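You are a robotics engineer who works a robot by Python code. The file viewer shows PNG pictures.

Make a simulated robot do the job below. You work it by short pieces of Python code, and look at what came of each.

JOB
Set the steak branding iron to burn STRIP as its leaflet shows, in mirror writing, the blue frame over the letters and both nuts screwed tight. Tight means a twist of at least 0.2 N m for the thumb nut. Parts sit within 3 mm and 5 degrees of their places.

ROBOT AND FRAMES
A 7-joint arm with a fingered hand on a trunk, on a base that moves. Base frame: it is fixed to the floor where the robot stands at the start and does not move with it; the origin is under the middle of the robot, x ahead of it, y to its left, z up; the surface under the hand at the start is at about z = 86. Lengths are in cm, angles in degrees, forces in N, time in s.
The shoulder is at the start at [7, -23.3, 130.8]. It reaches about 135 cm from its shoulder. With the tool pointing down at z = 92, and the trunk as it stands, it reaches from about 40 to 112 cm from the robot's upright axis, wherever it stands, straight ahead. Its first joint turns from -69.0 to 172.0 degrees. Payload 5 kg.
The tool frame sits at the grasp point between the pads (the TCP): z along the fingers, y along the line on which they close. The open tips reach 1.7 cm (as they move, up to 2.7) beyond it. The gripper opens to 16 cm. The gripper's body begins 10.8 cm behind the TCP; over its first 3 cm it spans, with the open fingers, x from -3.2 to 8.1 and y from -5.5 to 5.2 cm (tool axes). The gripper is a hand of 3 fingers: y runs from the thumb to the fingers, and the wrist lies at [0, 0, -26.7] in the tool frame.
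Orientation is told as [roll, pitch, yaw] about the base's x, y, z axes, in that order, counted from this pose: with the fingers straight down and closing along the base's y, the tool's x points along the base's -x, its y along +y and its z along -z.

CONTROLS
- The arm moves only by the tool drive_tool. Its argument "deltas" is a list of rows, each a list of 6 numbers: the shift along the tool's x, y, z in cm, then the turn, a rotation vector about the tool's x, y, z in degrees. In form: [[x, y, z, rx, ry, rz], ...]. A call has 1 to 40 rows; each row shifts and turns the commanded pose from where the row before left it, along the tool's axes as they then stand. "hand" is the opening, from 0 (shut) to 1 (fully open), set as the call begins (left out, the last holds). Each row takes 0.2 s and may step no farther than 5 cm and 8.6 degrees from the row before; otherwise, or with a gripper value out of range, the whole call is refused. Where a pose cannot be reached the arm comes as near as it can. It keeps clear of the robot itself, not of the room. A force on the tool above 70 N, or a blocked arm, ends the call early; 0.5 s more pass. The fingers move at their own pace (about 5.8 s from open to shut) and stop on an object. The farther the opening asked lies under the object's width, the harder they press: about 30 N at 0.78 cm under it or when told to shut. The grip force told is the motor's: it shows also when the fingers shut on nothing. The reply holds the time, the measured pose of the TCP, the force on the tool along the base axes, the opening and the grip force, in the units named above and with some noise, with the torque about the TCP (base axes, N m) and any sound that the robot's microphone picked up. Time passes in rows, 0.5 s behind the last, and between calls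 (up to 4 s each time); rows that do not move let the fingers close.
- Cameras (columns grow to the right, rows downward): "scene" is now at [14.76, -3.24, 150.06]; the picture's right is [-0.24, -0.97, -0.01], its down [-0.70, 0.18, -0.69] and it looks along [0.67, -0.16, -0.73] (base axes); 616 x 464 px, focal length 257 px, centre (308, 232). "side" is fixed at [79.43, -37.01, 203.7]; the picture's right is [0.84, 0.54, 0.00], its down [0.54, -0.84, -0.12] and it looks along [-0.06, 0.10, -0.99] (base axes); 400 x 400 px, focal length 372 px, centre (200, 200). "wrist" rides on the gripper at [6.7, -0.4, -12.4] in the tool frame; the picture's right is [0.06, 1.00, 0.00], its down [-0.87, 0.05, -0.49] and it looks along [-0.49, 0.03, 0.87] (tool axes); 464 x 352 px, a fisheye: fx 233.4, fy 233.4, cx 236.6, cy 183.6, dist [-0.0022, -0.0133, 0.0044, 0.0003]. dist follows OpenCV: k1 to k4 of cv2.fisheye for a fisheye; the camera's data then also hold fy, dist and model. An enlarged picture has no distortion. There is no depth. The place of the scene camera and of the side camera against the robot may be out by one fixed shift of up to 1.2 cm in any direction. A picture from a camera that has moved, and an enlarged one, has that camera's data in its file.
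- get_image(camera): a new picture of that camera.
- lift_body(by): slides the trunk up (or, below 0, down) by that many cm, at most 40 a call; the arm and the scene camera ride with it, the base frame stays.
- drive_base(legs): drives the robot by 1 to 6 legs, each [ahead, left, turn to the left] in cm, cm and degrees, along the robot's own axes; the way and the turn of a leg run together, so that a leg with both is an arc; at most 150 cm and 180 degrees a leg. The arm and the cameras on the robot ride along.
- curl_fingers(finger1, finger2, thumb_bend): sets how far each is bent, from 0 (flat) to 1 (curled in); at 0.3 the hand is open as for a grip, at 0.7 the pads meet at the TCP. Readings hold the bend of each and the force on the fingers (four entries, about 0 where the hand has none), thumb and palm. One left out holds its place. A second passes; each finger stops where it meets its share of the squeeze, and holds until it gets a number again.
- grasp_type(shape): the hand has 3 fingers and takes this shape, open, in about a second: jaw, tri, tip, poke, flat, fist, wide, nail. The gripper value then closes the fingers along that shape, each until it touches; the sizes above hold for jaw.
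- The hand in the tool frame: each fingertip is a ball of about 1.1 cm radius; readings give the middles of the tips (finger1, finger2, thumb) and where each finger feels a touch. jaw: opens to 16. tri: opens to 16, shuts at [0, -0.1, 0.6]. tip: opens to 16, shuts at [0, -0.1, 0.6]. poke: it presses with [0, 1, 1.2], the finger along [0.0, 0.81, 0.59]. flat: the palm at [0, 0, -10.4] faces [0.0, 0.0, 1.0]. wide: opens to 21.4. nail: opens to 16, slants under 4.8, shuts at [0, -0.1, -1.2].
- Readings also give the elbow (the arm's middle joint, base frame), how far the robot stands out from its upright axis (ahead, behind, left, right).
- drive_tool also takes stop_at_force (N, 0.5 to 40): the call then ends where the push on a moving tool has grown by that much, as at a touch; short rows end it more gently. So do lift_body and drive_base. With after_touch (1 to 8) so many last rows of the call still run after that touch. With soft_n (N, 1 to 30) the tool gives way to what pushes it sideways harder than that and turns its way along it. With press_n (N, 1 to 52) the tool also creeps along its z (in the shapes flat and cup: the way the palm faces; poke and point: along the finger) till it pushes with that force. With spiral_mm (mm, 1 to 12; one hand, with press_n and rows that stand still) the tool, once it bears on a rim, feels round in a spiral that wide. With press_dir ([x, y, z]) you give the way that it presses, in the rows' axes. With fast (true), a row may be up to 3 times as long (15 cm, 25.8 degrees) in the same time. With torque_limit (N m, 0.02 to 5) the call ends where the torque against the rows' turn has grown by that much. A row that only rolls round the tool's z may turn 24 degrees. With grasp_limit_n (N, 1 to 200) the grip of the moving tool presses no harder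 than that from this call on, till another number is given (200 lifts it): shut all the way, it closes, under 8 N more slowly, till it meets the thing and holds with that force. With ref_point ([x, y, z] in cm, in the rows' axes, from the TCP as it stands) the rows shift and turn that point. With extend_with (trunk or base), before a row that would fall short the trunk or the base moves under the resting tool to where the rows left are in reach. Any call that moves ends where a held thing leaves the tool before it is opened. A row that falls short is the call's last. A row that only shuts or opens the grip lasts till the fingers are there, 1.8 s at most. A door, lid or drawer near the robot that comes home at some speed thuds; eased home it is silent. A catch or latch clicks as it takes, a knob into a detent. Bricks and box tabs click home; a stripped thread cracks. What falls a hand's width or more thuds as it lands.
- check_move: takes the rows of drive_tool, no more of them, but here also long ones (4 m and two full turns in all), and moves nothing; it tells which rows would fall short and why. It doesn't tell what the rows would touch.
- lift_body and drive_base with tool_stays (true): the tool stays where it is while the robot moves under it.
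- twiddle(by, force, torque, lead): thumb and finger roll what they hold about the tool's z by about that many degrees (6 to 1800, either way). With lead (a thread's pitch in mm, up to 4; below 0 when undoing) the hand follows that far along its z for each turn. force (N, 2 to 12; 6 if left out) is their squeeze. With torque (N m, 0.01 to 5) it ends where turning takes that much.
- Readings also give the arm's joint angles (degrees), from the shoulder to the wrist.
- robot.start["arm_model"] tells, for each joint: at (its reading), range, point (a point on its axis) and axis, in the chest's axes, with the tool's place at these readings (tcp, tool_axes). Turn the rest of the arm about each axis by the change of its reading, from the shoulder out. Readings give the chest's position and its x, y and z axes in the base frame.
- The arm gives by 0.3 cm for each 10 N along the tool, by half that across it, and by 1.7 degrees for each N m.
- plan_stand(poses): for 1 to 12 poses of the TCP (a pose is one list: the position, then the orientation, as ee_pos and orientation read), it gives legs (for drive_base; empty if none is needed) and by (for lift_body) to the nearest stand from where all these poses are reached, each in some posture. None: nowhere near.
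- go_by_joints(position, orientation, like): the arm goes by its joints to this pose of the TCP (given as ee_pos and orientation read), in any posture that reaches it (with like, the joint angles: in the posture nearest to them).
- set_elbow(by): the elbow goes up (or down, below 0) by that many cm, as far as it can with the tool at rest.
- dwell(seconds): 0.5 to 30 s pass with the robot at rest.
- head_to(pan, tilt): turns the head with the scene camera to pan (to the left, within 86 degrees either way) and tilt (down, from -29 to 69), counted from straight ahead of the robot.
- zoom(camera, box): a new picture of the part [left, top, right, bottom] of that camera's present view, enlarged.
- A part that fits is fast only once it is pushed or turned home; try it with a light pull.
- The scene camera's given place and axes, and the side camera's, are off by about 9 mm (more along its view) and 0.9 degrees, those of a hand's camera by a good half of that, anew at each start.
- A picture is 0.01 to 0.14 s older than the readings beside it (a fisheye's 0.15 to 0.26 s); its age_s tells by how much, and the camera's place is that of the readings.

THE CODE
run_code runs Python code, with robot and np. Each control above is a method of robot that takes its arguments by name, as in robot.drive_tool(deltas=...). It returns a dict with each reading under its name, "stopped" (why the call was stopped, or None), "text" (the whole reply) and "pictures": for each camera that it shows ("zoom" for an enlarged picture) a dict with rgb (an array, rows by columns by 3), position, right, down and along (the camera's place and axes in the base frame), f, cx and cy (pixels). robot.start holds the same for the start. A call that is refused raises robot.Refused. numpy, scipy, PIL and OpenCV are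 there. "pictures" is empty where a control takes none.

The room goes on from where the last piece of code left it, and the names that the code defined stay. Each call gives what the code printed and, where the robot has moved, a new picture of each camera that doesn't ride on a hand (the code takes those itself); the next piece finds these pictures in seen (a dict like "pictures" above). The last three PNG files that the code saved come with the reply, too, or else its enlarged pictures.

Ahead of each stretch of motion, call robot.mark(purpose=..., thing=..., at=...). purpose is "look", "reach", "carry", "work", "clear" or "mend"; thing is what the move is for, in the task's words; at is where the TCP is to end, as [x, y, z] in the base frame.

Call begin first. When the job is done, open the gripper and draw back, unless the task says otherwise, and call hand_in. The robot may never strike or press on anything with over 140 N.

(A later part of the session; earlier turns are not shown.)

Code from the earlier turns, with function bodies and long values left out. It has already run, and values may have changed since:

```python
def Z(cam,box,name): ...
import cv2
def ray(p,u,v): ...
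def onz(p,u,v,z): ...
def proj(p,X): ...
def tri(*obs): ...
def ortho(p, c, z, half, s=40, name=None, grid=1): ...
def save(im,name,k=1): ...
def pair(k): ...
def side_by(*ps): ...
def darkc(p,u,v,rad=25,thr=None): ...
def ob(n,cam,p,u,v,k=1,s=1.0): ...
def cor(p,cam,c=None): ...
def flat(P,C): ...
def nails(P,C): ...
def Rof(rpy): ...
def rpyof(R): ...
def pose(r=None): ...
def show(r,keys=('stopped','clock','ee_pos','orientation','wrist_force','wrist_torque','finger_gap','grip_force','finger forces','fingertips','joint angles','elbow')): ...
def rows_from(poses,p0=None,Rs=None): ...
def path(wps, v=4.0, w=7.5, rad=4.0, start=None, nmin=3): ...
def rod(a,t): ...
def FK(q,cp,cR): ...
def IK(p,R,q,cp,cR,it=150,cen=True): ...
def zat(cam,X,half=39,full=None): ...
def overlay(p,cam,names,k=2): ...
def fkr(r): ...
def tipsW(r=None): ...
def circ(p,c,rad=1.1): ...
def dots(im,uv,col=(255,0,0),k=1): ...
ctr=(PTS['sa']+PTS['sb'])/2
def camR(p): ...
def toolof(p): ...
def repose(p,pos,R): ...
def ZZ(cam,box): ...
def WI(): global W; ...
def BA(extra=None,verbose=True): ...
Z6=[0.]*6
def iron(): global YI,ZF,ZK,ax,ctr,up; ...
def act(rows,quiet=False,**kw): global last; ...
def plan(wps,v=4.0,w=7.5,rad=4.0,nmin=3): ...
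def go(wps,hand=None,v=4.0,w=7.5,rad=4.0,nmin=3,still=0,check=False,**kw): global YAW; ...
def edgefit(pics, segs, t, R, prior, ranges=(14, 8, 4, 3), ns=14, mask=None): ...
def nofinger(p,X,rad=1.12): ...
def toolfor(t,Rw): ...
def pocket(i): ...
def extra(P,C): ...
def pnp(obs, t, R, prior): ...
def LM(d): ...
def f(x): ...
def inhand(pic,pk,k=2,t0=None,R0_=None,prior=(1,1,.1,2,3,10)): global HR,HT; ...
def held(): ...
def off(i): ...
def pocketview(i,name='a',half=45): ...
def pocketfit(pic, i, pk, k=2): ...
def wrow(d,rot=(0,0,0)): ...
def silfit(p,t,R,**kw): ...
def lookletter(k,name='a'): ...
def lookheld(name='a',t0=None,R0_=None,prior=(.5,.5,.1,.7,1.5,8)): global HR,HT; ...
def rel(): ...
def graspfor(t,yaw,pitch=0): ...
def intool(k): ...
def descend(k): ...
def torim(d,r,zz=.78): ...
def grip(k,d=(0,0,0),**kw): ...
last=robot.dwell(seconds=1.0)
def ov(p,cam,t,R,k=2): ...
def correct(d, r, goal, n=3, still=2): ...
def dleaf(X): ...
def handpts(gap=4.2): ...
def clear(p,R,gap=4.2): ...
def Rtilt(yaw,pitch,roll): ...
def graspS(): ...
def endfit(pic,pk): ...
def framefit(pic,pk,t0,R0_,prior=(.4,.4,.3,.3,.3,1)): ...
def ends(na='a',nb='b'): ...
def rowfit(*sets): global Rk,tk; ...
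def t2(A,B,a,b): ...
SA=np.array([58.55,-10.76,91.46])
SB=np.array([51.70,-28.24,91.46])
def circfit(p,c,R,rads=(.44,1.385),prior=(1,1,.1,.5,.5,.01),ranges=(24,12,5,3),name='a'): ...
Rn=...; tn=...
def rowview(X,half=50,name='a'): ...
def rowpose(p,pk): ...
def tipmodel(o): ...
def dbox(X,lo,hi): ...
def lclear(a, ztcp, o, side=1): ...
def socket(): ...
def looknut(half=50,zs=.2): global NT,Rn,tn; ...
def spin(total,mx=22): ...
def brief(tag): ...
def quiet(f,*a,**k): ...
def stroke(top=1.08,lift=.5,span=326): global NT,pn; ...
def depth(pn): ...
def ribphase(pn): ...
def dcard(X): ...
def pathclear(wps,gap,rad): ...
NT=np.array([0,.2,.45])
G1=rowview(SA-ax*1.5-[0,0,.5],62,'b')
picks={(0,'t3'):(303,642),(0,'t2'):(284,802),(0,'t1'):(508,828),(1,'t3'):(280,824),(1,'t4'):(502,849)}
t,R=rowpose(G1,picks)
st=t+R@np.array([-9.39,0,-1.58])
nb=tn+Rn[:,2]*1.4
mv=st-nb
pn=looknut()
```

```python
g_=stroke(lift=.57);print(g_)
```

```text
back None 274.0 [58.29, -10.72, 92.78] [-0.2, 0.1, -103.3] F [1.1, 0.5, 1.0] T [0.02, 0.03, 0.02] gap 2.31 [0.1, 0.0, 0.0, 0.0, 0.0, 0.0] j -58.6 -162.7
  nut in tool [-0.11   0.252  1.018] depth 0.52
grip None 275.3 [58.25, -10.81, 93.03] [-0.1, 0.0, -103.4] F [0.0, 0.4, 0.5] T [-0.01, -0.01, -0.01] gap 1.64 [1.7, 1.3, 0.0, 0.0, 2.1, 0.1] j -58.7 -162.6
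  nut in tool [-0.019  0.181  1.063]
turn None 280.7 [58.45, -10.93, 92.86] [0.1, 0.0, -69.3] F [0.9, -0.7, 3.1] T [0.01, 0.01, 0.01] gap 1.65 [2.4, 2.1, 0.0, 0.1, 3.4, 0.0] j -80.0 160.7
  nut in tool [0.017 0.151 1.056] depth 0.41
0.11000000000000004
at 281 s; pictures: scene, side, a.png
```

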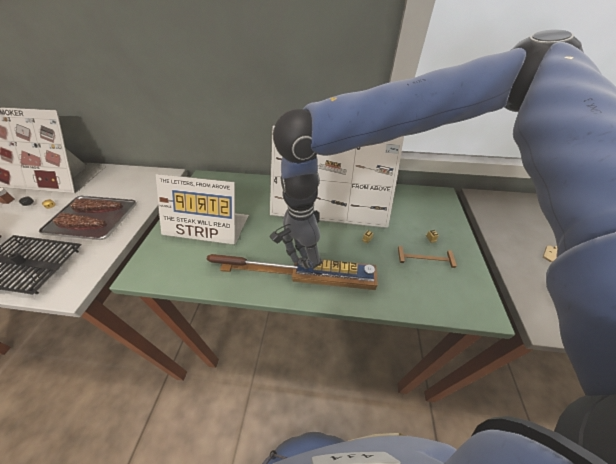

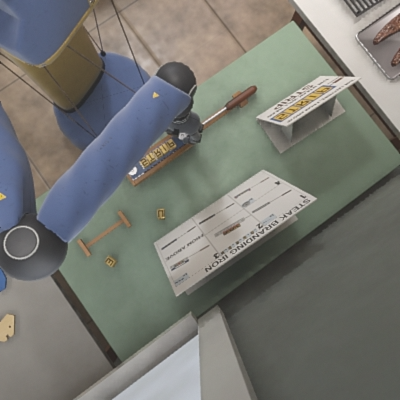

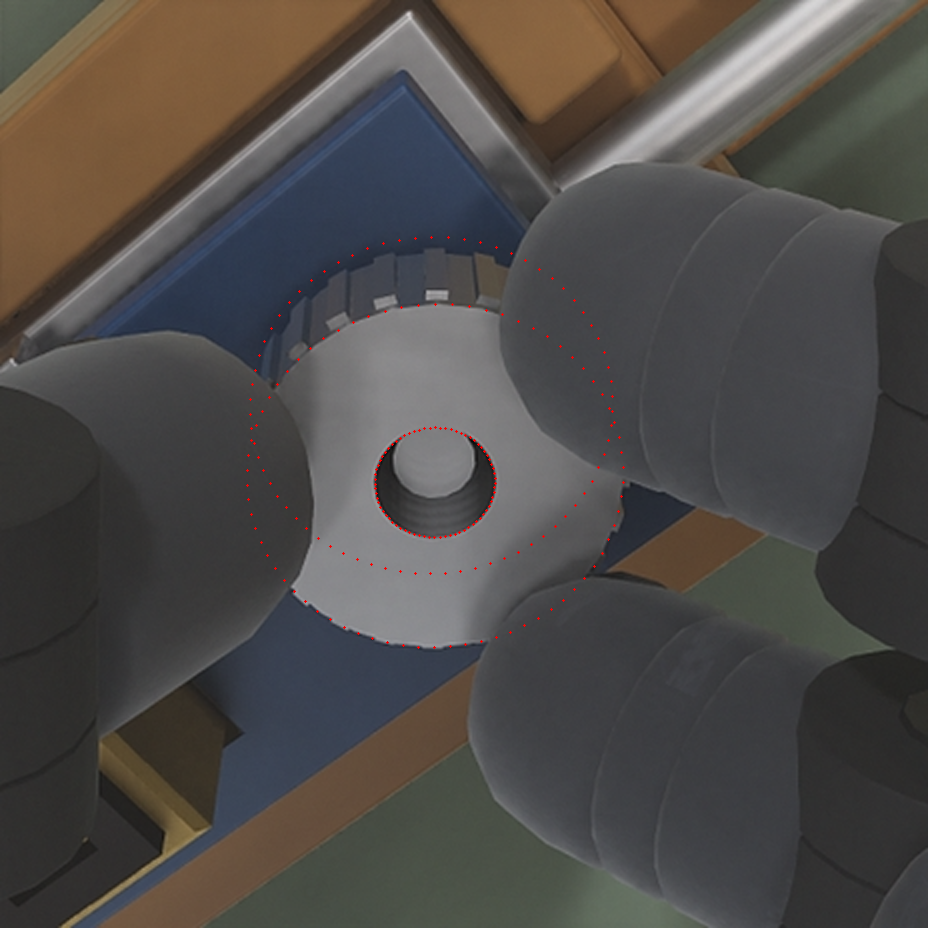

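```python
print(last['joint angles'],last['elbow'])
for i in range(3):
    g_=stroke(lift=.55);print(g_,last['joint angles'],last['elbow'])
    if g_ is None or g_<.06 or last['stopped']: break
```

```text
[97.8, 34.6, -102.6, 126.7, -80.0, 0.0, 160.7] [54.85, -52.27, 136.72]
back None 286.2 [58.5, -10.73, 93.25] [0.0, -0.1, -105.3] F [0.3, -0.3, 0.8] T [0.03, 0.0, -0.02] gap 2.17 [0.1, 0.0, 0.0, 0.0, 0.0, 0.1] j -61.6 -161.2
  nut in tool [0.029 0.102 1.466] depth 0.41
grip None 287.6 [58.3, -10.78, 92.86] [0.1, -0.1, -105.4] F [-0.7, -0.6, 3.6] T [0.0, 0.05, 0.0] gap 1.35 [1.8, 2.9, 0.1, 0.0, 3.8, 0.1] j -61.5 -161.0
  nut in tool [-0.002  0.238  1.124]
turn None 292.8 [58.3, -10.93, 92.87] [-0.1, -0.1, -70.3] F [0.6, -4.9, 4.9] T [-0.07, 0.0, 0.01] gap 1.1 [1.3, 3.7, 0.0, 0.1, 4.6, 0.0] j -81.7 161.7
  nut in tool [0.058 0.176 1.208] depth 0.28
0.12999999999999995 [96.3, 34.7, -100.7, 126.4, -81.7, -0.1, 161.7] [55.11, -52.15, 135.64]
back None 299.0 [58.36, -10.71, 93.4] [0.1, -0.4, -105.7] F [0.6, -0.7, -1.2] T [0.0, 0.0, -0.01] gap 2.24 [0.0, 0.0, 0.0, 0.0, 0.0, 0.0] j -60.5 -160.2
  nut in tool [-0.076  0.286  1.693] depth 0.29
grip None 300.4 [58.36, -10.84, 92.86] [0.2, -0.4, -105.9] F [1.7, -2.8, 2.6] T [-0.02, -0.02, 0.01] gap 0.99 [1.9, 3.4, 0.0, 0.1, 1.9, 0.0] j -60.5 -160.1
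  nut in tool [0.193 0.139 1.229]
turn None 305.8 [58.47, -11.01, 92.86] [0.1, -0.5, -69.8] F [3.5, -1.5, 4.2] T [-0.03, -0.02, 0.05] gap 0.84 [4.1, 4.5, 0.0, 0.0, 5.6, 0.0] j -81.0 161.1
  nut in tool [ 0.231 -0.012  1.334] depth 0.18
0.10999999999999999 [97.2, 34.5, -101.8, 126.4, -81.0, -0.2, 161.1] [55.25, -52.0, 136.32]
back None 311.6 [58.32, -10.92, 93.19] [0.0, 0.0, -105.7] F [0.4, -0.1, -0.2] T [0.02, 0.04, 0.02] gap 2.22 [0.0, 0.0, 0.1, 0.0, 0.0, 0.0] j -58.8 -160.5
  nut in tool [0.169 0.109 1.731] depth 0.185
grip None 313.2 [58.23, -10.81, 92.8] [0.0, 0.0, -105.8] F [1.6, -2.5, 3.8] T [-0.05, -0.03, 0.01] gap 0.98 [2.6, 4.3, 0.0, 0.0, 3.3, 0.0] j -58.8 -160.2
  nut in tool [0.145 0.135 1.181]
turn None 318.5 [58.5, -10.98, 92.84] [-0.2, -0.3, -70.0] F [5.1, -2.1, 3.4] T [-0.02, -0.04, 0.0] gap 0.69 [4.5, 6.3, 0.1, 0.0, 5.3, 0.0] j -80.2 161.2
  nut in tool [0.209 0.    1.326] depth 0.07
0.11499999999999999 [97.7, 34.4, -102.6, 126.3, -80.2, 0.1, 161.2] [55.37, -51.88, 136.75]
at 318 s; pictures: scene, side, a.png
```

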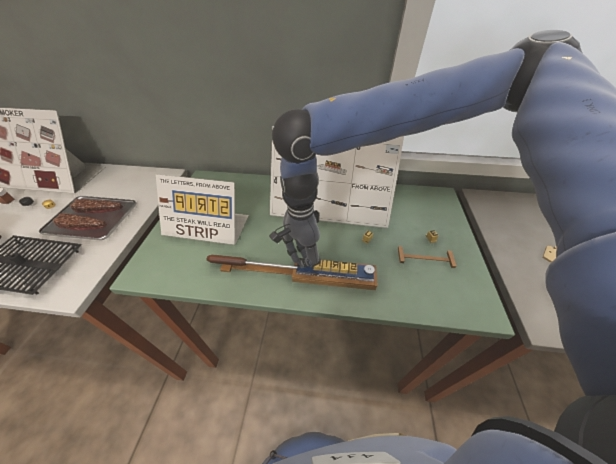

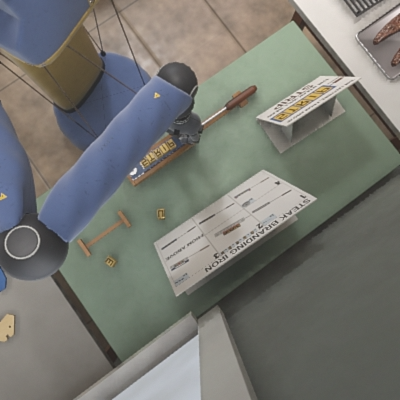

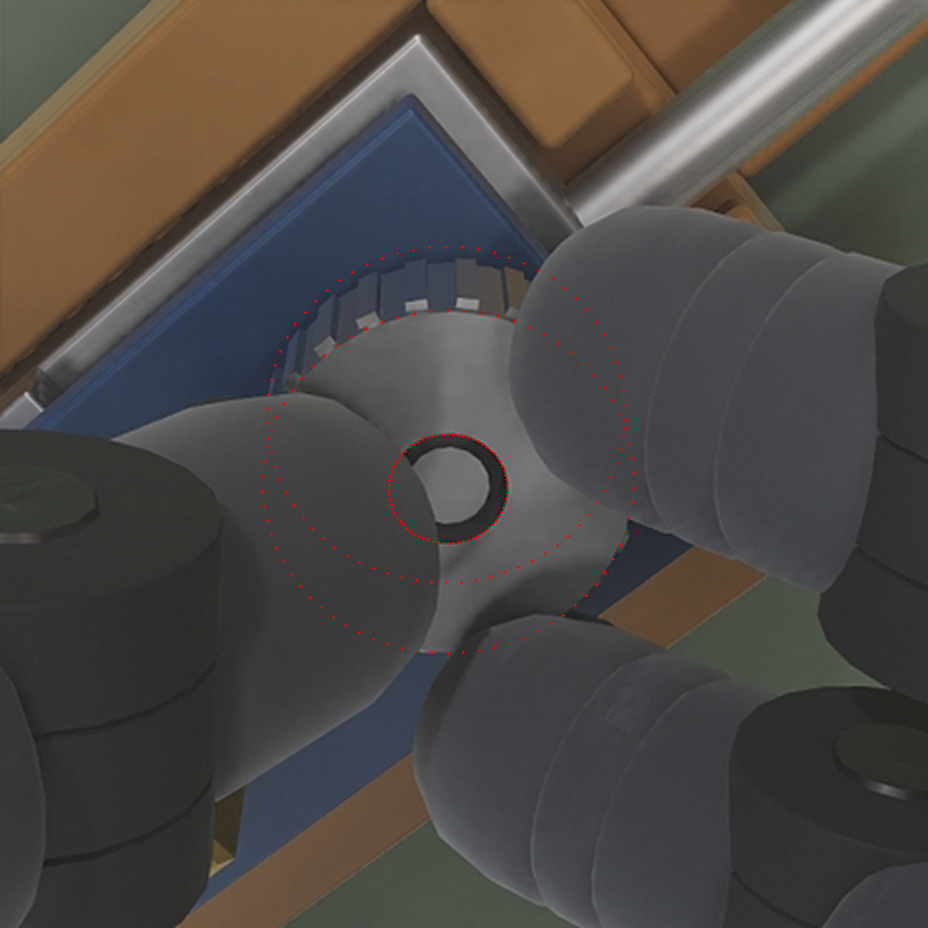

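```python
g_=stroke(top=1.0,lift=.35);print(g_,last['joint angles'],last['elbow']);print(last['text'])
```

```text
back None 324.4 [58.22, -10.97, 92.99] [-0.1, -0.4, -105.4] F [-0.5, 0.5, 0.3] T [-0.03, 0.01, -0.01] gap 2.27 [0.0, 0.1, 0.1, 0.0, 0.0, 0.0] j -57.7 -160.5
  nut in tool [0.195 0.29  1.621] depth 0.065
grip None 325.8 [58.18, -10.77, 92.53] [-0.1, -0.4, -105.5] F [-0.7, -0.2, 4.0] T [-0.01, 0.0, 0.01] gap 1.34 [2.2, 2.6, 0.0, 0.0, 5.4, 0.0] j -57.6 -160.4
  nut in tool [0.042 0.232 1.07 ]
turn stopped in row 10: the torque grew by the amount asked; the commanded pose is now the measured one 329.0 [58.91, -10.81, 92.71] [0.0, 0.5, 99.8] F [-0.4, -2.9, 2.8] T [-0.05, -0.01, 0.03] gap 1.18 [2.7, 2.5, 0.0, 0.0, 2.0, 0.1] j -69.6 -7.7
  nut in tool [-0.146  0.229  1.193] depth 0.04
0.025 [106.8, 31.7, -114.7, 126.5, -69.6, 2.1, -7.7] [54.94, -49.58, 144.21]
clock: 329.0
ee_pos: [58.91, -10.81, 92.71]
orientation: [0.0, 0.5, 99.8]
wrist_force: [-0.4, -2.9, 2.8]
wrist_torque: [-0.05, -0.01, 0.03]
finger_gap: 1.18
grip_force: 5.3
shape: tip
bend: [0.69, 0.67, 0.68]
finger forces: [2.7, 2.5, 0.0, 0.0, 2.0, 0.1]
fingertips: [[1.5, 1.27, 0.51], [-1.6, 1.69, 0.59], [0.07, -1.43, 0.37]]
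touch: [[0.91, 1.03, 1.64], [-1.2, 1.17, 1.33], [0.01, -1.01, 1.28]]
joint angles: [106.8, 31.7, -114.7, 126.5, -69.6, 2.1, -7.7]
elbow: [54.94, -49.58, 144.21]
joints allow a turn about the tool's z of: [180.0, -160.0]
trunk travel left (down, up): [-70.3, 23.7]
robot x, y, heading: [0.01, 0.22, 0.0]
stands out: [66.2, 28.0, 28.0, 59.6]
chest position: [0.63, -0.38, 131.14]
chest axes: [[1.0, 0.0002, -0.0042], [-0.0002, 1.0, 0.0034], [0.0042, -0.0034, 1.0]]
head pan, tilt: [-14.1, 46.4]
stopped in row 10: the torque grew by the amount asked; the commanded pose is now the measured one
at 329 s; pictures: scene, side, a.png
```

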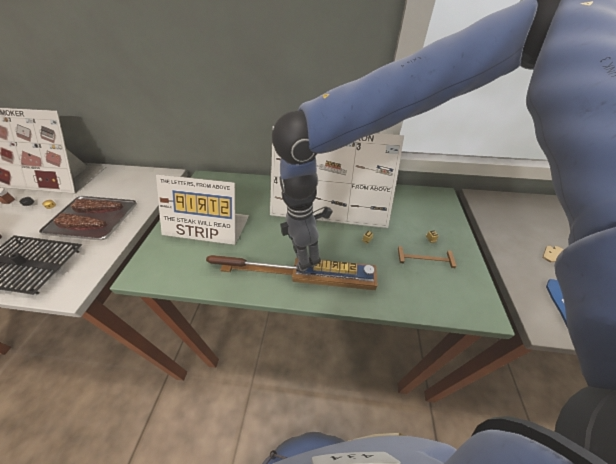

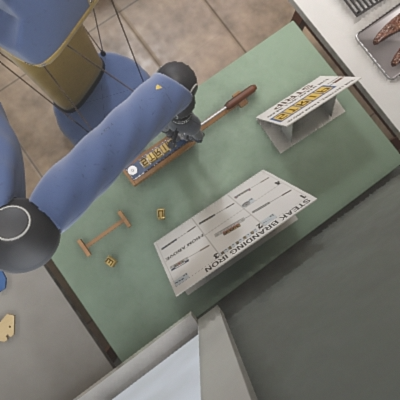

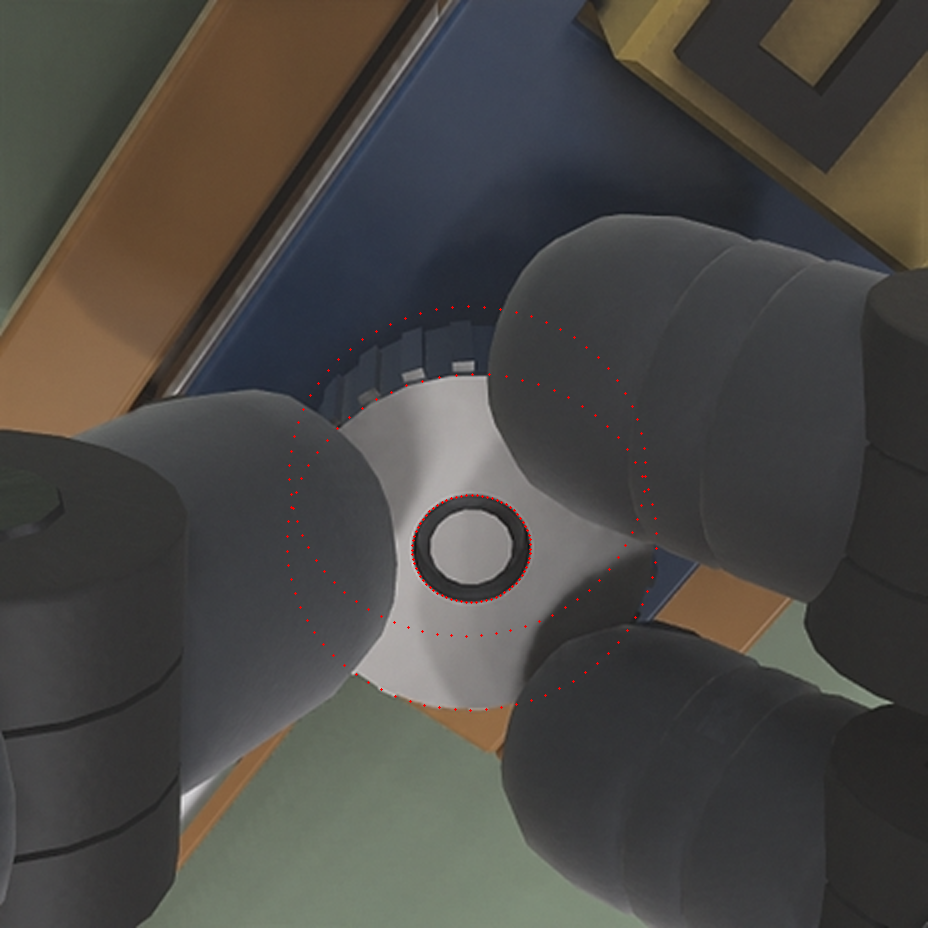

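```python
act([Z6,Z6,[0,0,-.12,0,0,0],[0,0,-.08,0,0,4],[0,0,0,0,0,8],[0,0,0,0,0,5],Z6],hand=2.7/16,ref_point=[float(NT[0]),float(NT[1]),0.],quiet=True);brief('open')
NT=NT+[0,0,.2];pn=looknut(half=60,zs=.3);print(tn,NT,depth(pn),last['fingertips'])
```

```text
open None 331.1 [58.72, -10.8, 92.81] [-0.4, 0.0, 82.3] F [-0.2, 0.3, -0.3] T [-0.03, 0.05, -0.07] gap 2.69 [0.1, 0.0, 0.0, 0.0, 0.0, 0.1] j -70.3 9.8
circ n 138 inl 132 [ 58.453 -10.649  91.384] axis [ 0.008 -0.    -1.   ] in tool [-0.114  0.295  1.423] [-0.001 -0.001  1.   ]
[ 58.453 -10.649  91.384] [-0.114  0.295  1.423] 0.04 [[1.54, 2.38, 0.68], [-1.46, 2.43, 0.61], [0.04, -2.59, 0.53]]
at 331 s; pictures: scene, side, a.png
```

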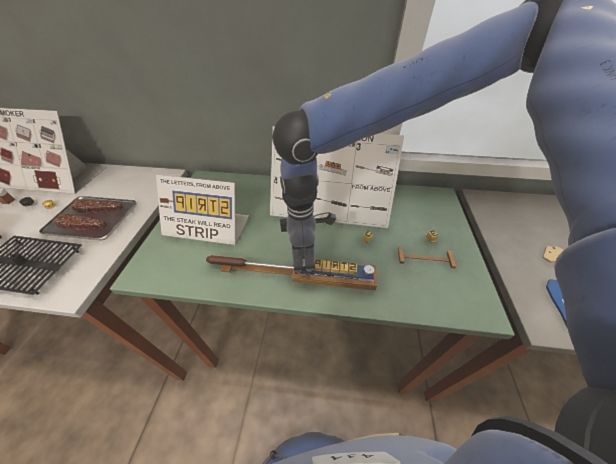

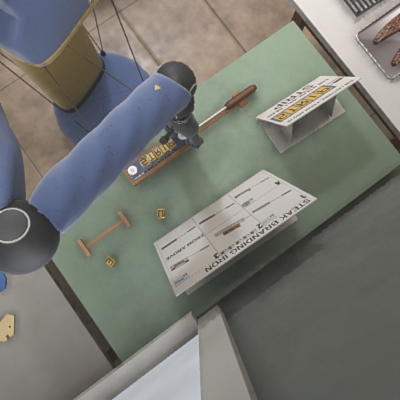

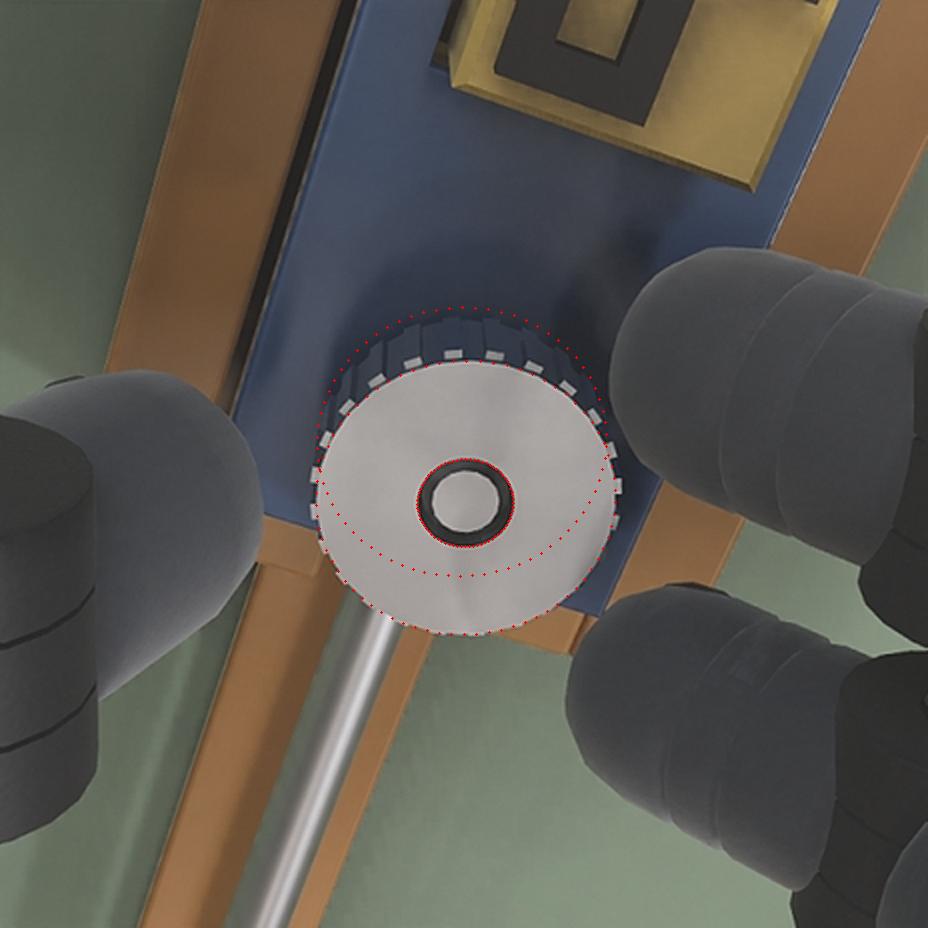

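```python
d=NT-[0,.17,.55]
act([list(d*[.7,.7,.2])+[0,0,0],list(d*[.3,.3,.3])+[0,0,0],[0,0,d[2]*.3,0,0,0],[0,0,d[2]*.2,0,0,0]],stop_at_force=3,quiet=True);brief('down')
if not last['stopped']:
    NT=NT-d;pn=looknut(half=60,zs=.3)
    if abs(NT[2]-.55)<.2:
        act([Z6]*6,hand=0.,grasp_limit_n=22,quiet=True);brief('grip');pn=looknut(half=60);print(depth(pn),last['fingertips'],last['touch'])
```

```text
down None 332.3 [58.66, -10.72, 92.07] [-0.4, 0.1, 82.3] F [-0.3, 0.7, 0.0] T [0.0, 0.0, -0.03] gap 2.69 [0.0, 0.0, 0.0, 0.0, 0.0, 0.0] j -70.1 9.7
circ n 139 inl 130 [ 58.588 -10.658  91.51 ] axis [ 0.005 -0.002 -1.   ] in tool [-0.053  0.084  0.559] [-0.001  0.002  1.   ]
grip None 334.3 [58.56, -10.78, 91.93] [-0.5, 0.1, 82.3] F [2.5, -0.8, -0.1] T [0.02, -0.03, -0.04] gap 1.65 [8.3, 9.2, 0.0, 0.0, 19.8, 0.0] j -70.1 9.8
circ n 108 inl 103 [ 58.407 -10.673  91.411] axis [ 0.009 -0.002 -1.   ] in tool [-0.086  0.171  0.517] [-0.001 -0.     1.   ]
0.035 [[1.46, 1.51, 0.64], [-1.53, 1.83, 0.58], [0.01, -2.02, 0.38]] [[0.93, 1.09, 0.52], [-0.89, 1.29, 0.6], [-0.13, -1.1, 0.49]]
at 334 s; pictures: scene, side, a.png
```

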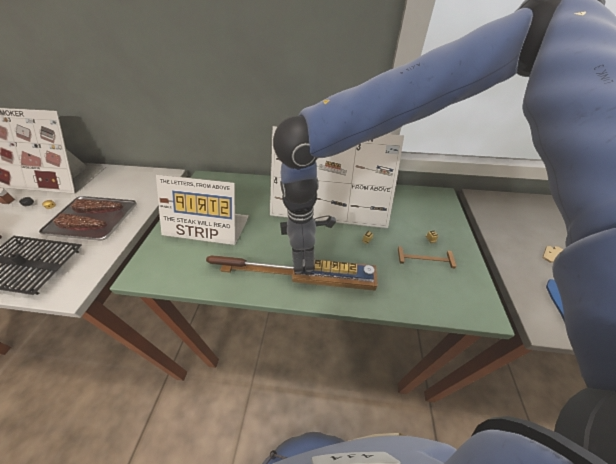

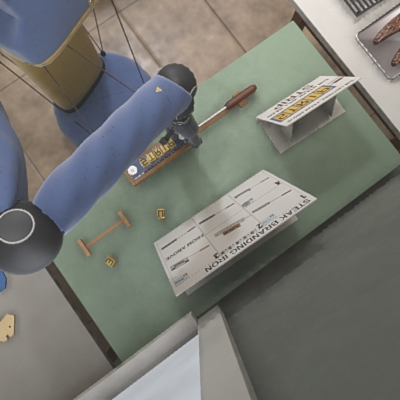

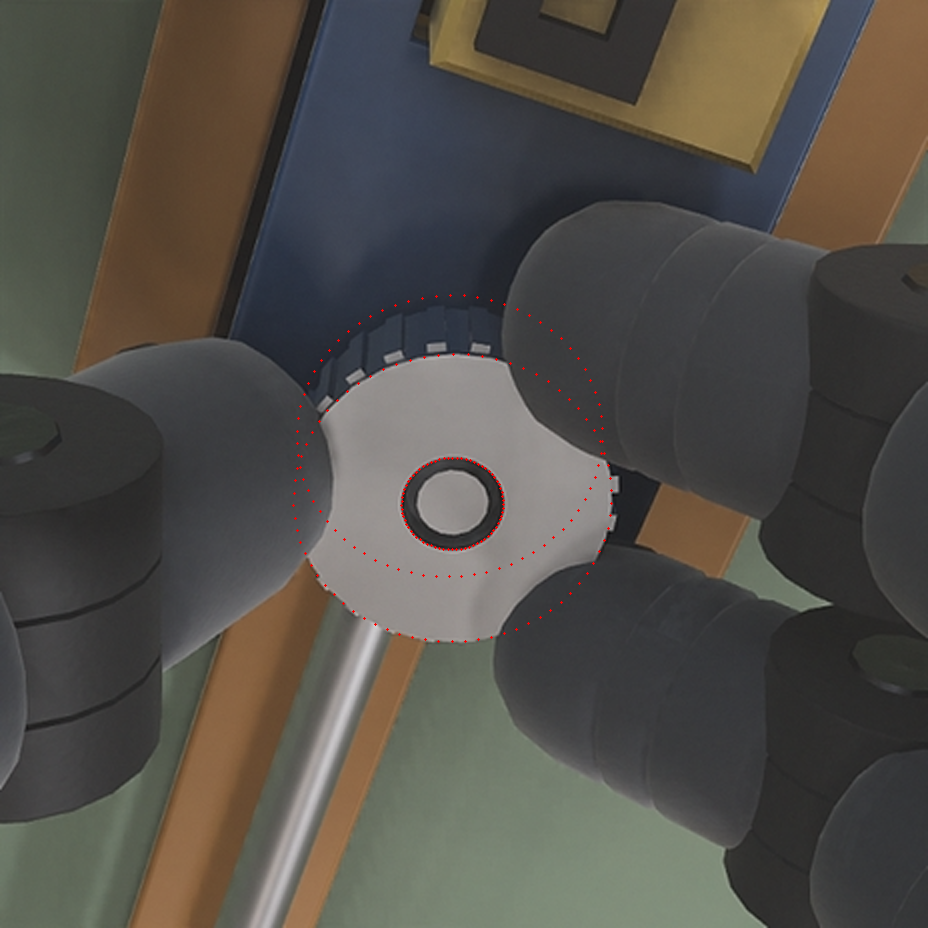

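```python
act([[0,0,0,0,0,2.5]]*23,ref_point=[float(NT[0]),float(NT[1]),0.],torque_limit=0.35,quiet=True);brief('tight');print(last['text'])
pn=looknut(half=60);print(depth(pn))
```

```text
tight None 340.0 [58.32, -10.96, 91.79] [-0.6, 0.1, 25.7] F [-1.8, -5.4, 0.9] T [-0.1, -0.03, 0.24] gap 1.66 [14.6, 10.2, 0.0, 0.1, 20.9, 0.1] j -69.0 66.9
clock: 340.0
ee_pos: [58.32, -10.96, 91.79]
orientation: [-0.6, 0.1, 25.7]
wrist_force: [-1.8, -5.4, 0.9]
wrist_torque: [-0.1, -0.03, 0.24]
finger_gap: 1.66
grip_force: 22.5
shape: tip
bend: [0.69, 0.66, 0.66]
finger forces: [14.6, 10.2, 0.0, 0.1, 20.9, 0.1]
fingertips: [[1.47, 1.28, 0.46], [-1.56, 1.91, 0.54], [0.0, -1.97, 0.42]]
touch: [[0.73, 0.98, 0.51], [-1.19, 1.22, 0.45], [-0.07, -0.97, 0.52]]
joint angles: [106.7, 31.4, -115.7, 126.9, -69.0, 1.2, 66.9]
elbow: [55.24, -49.44, 144.21]
joints allow a turn about the tool's z of: [100.0, -240.0]
trunk travel left (down, up): [-70.3, 23.7]
robot x, y, heading: [0.02, 0.21, 0.0]
stands out: [63.6, 28.0, 28.0, 59.4]
chest position: [0.55, -0.42, 131.27]
chest axes: [[1.0, 0.0, -0.0043], [0.0, 1.0, 0.0037], [0.0043, -0.0037, 1.0]]
head pan, tilt: [-14.1, 46.4]
circ n 104 inl 102 [ 58.462 -10.701  91.283] axis [ 0.003 -0.01  -1.   ] in tool [-0.241  0.177  0.505] [ 0. -0.  1.]
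0.025
at 340 s; pictures: scene, side, a.png
```

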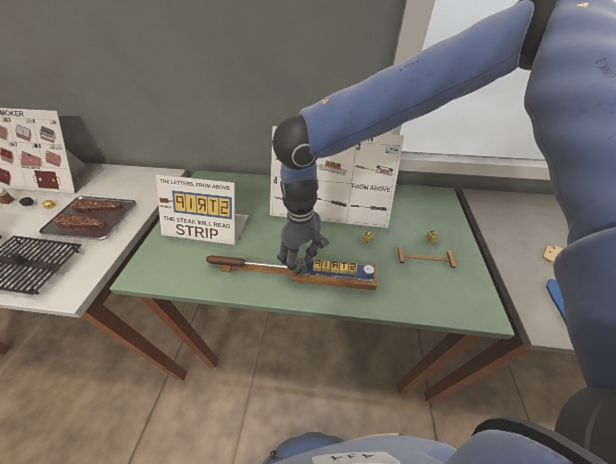

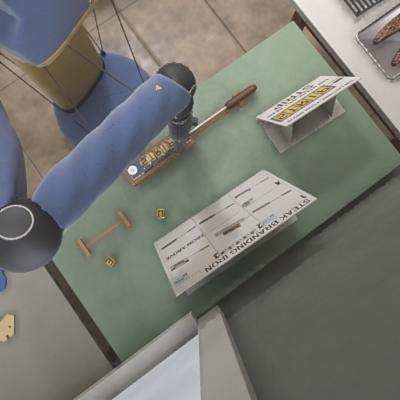

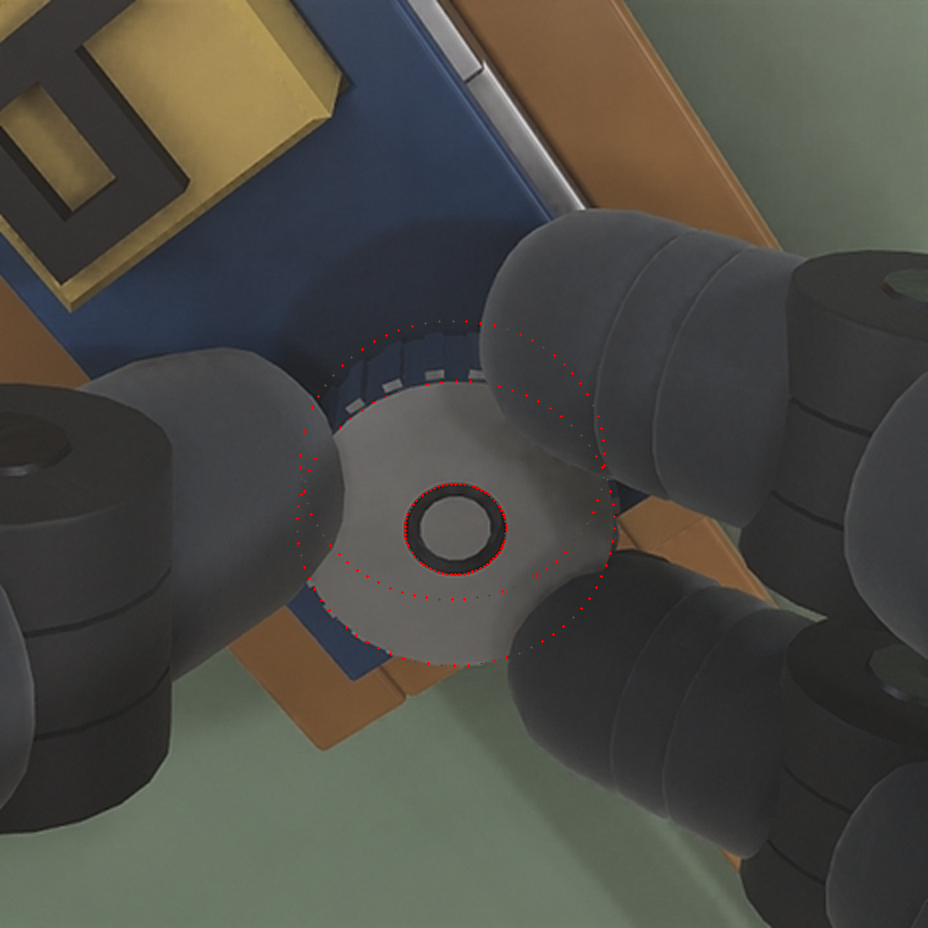

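```python
act([[0,0,0,0,0,2.]]*7,ref_point=[float(NT[0]),float(NT[1]),0.],torque_limit=0.13,quiet=True);brief('tight');print(last['fingertips'],last['touch'],[l for l in last['text'].split('\n') if 'sound' in l])
pn=looknut(half=60);print(depth(pn))
```

```text
tight None 341.7 [58.36, -10.92, 91.83] [-0.7, -0.2, 11.5] F [-4.6, -3.7, -0.2] T [-0.08, -0.02, 0.31] gap 1.61 [15.9, 10.6, 0.1, 0.0, 21.0, 0.1] j -70.0 81.1
[[1.47, 1.28, 0.46], [-1.56, 1.91, 0.54], [0.0, -1.97, 0.42]] [[0.96, 1.01, 0.66], [-1.05, 1.26, 0.46], [0.04, -1.0, 0.44]] []
circ n 102 inl 100 [ 58.55  -10.688  91.331] axis [ 0.006 -0.012 -1.   ] in tool [-0.231  0.195  0.497] [ 0.    -0.001  1.   ]
0.02
at 342 s; pictures: scene, side, a.png
```

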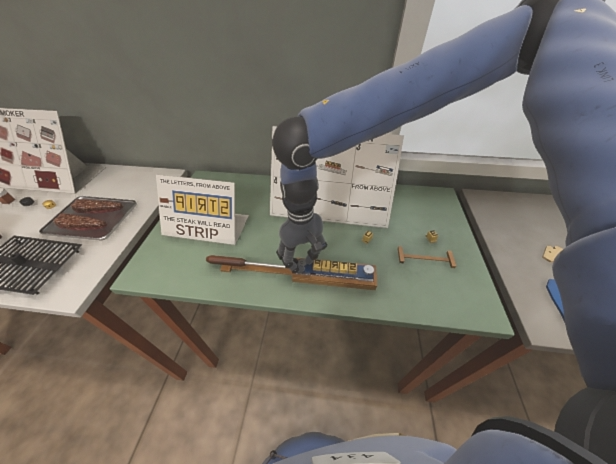

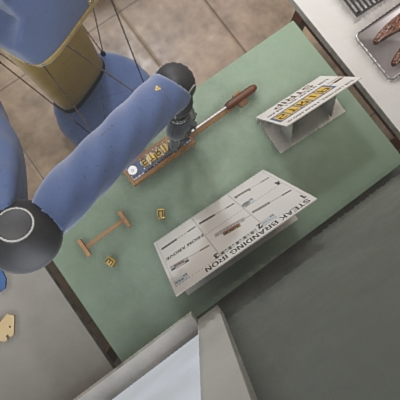

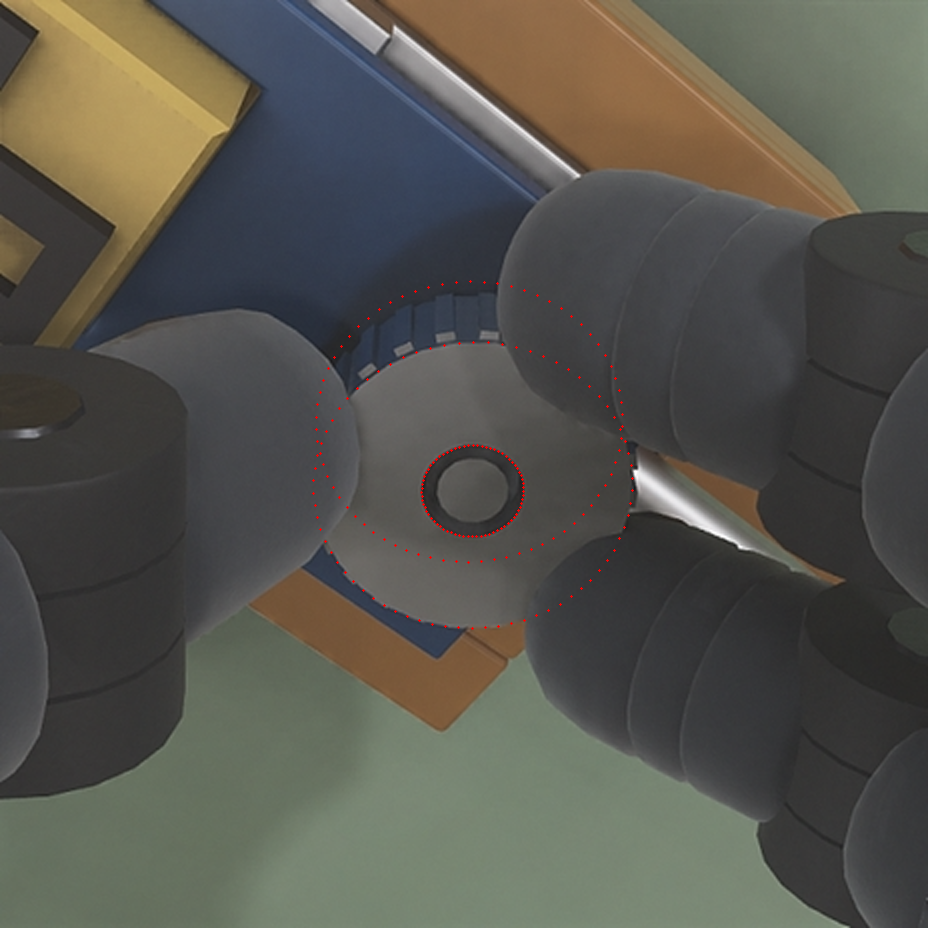

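```python
r_=robot.dwell(seconds=0.5);print(r_['wrist_torque'],r_['wrist_force'])
robot.mark(purpose='clear',thing='second thumb nut',at=[52,-14,110])
act([Z6,Z6,[0,0,-.3,0,0,0],[0,0,-.7,0,0,0],[0,0,-1.2,0,0,0]],hand=2.3/16,quiet=True);brief('off')
```

```text
[-0.04, 0.02, 0.33] [-4.4, -3.1, 0.3]
off None 344.9 [58.36, -10.74, 94.09] [-0.3, -0.1, 11.0] F [-0.5, 0.4, 0.0] T [-0.01, 0.02, 0.02] gap 2.21 [0.0, 0.1, 0.0, 0.1, 0.0, 0.0] j -70.8 81.7
at 345 s; pictures: scene, side
```

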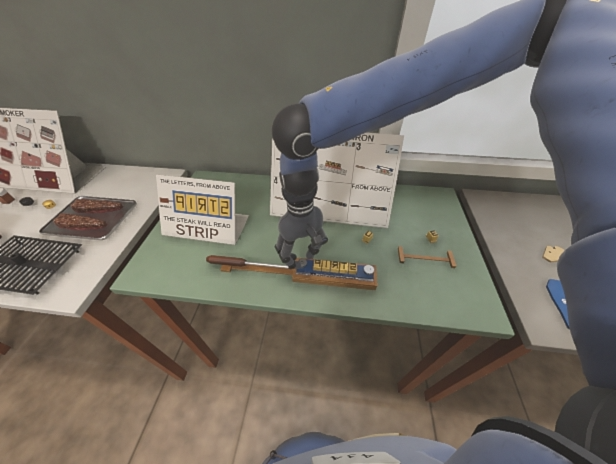

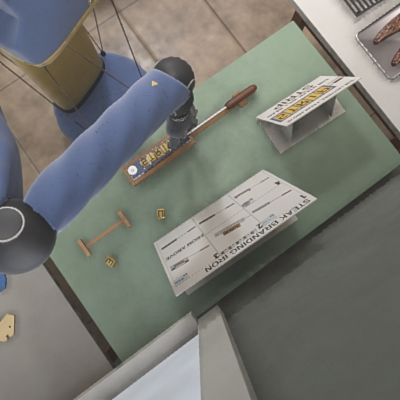

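```python
robot.mark(purpose='clear',thing='branding iron',at=[56,-11,110])
YAW=11.
go([(np.array([58.3,-10.8,100.]),[0,0,11.]),(np.array([56.,-11.,110.]),[0,0,11.])],hand=.5,v=2.5,check=True,still=2)
side_by(zat('side',ctr+[0,0,1],40),zat('scene',ctr+[0,0,1],50))
pw=zat('wrist',ctr+[0,0,1],95);save(cv2.resize(pw['rgb'],None,fx=2,fy=2,interpolation=cv2.INTER_CUBIC),'w')
```

```text
stopped=None; clock=348.1; ee_pos=[55.66, -11.06, 109.89]; orientation=[0.0, -0.1, 10.6]; wrist_force=[0.0, 0.1, 0.5]; wrist_torque=[-0.01, 0.0, 0.04]; finger_gap=7.95; grip_force=0.1; finger forces=[0.0, 0.1, 0.1, 0.1, 0.1, 0.0]; fingertips=[[1.46, 4.96, 0.56], [-1.5, 4.96, 0.63], [-0.01, -5.17, 0.45]]; joint angles=[125.9, 33.3, -112.6, 132.0, -69.0, 20.4, 86.0]; elbow=[47.51, -51.51, 158.76]
   err [-0.34 -0.06 -0.11] [ 0.019 -0.098 -0.4  ]
at 348 s; pictures: scene, side, w.png
```

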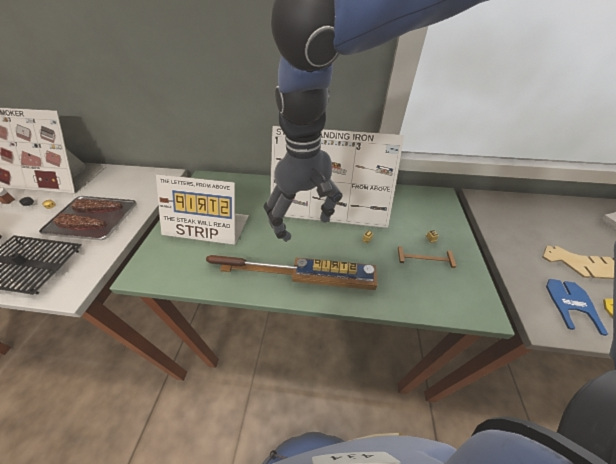

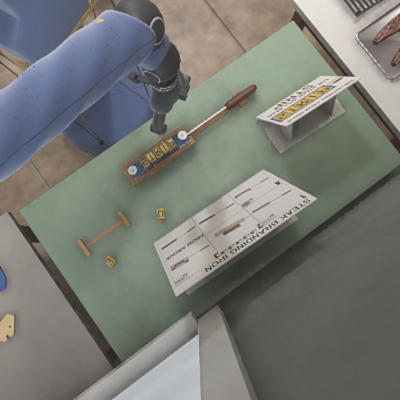

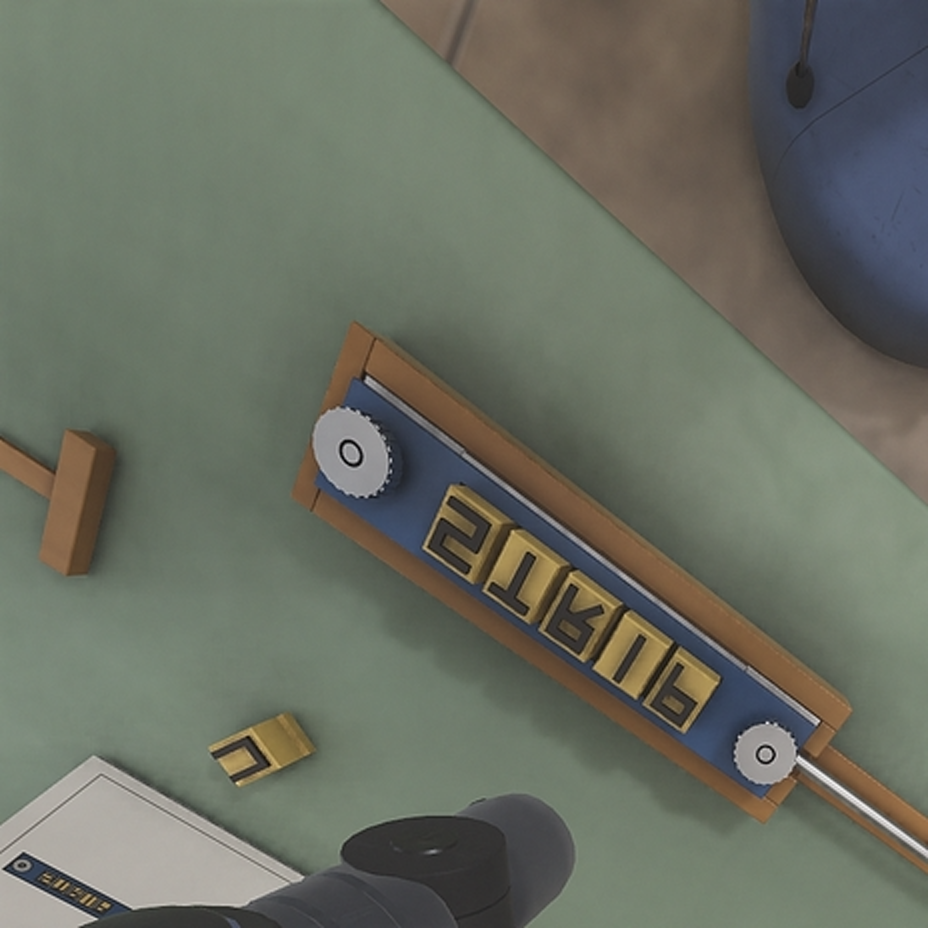

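```python
a_=robot.zoom(camera='scene',box=[280,225,390,308])['pictures']['zoom']
b_=robot.zoom(camera='scene',box=[145,168,255,251])['pictures']['zoom']
save(side_by(a_,b_),'a')
c_=robot.zoom(camera='side',box=[150,150,315,315])['pictures']['zoom']
save(cv2.resize(np.ascontiguousarray(c_['rgb'][::-1,::-1]),None,fx=2,fy=2,interpolation=cv2.INTER_CUBIC),'b')
d_=zat('wrist',SB,22);e_=zat('wrist',SA,22);save(side_by(d_,e_),'c')
```

```text
at 348 s; pictures: a.png, b.png, c.png
```

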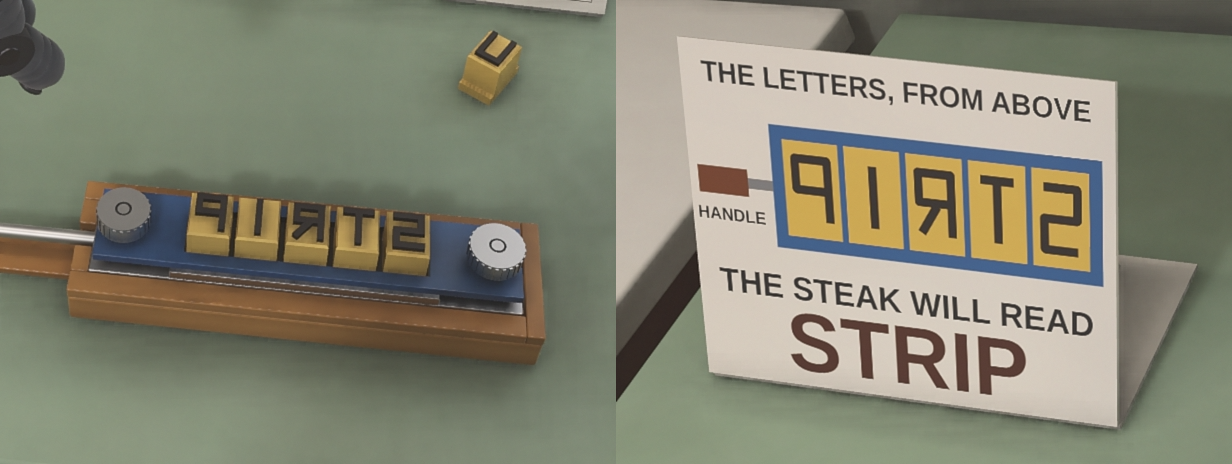

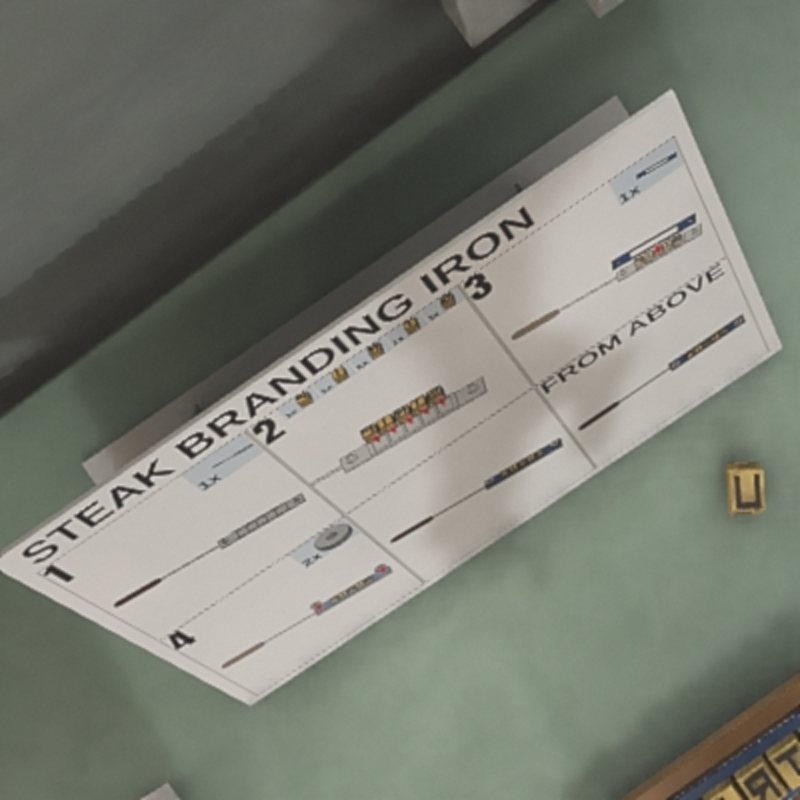

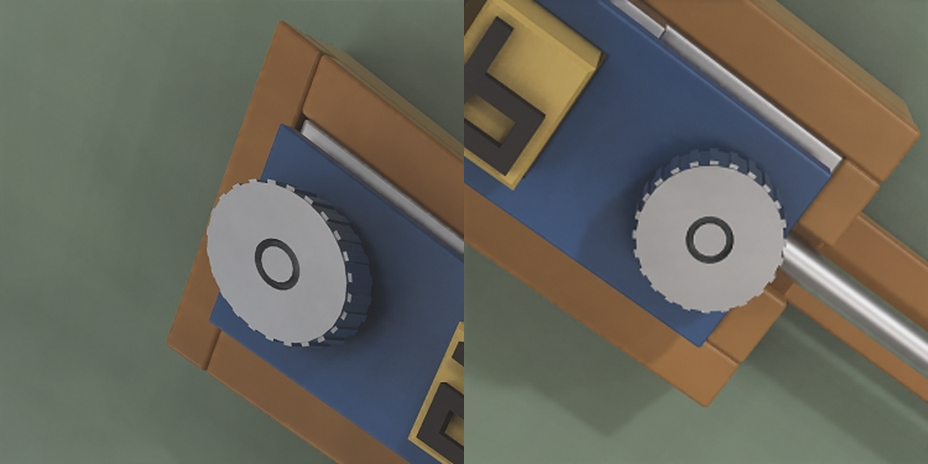

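Request:
hand_in()

```text
Handed in.
```

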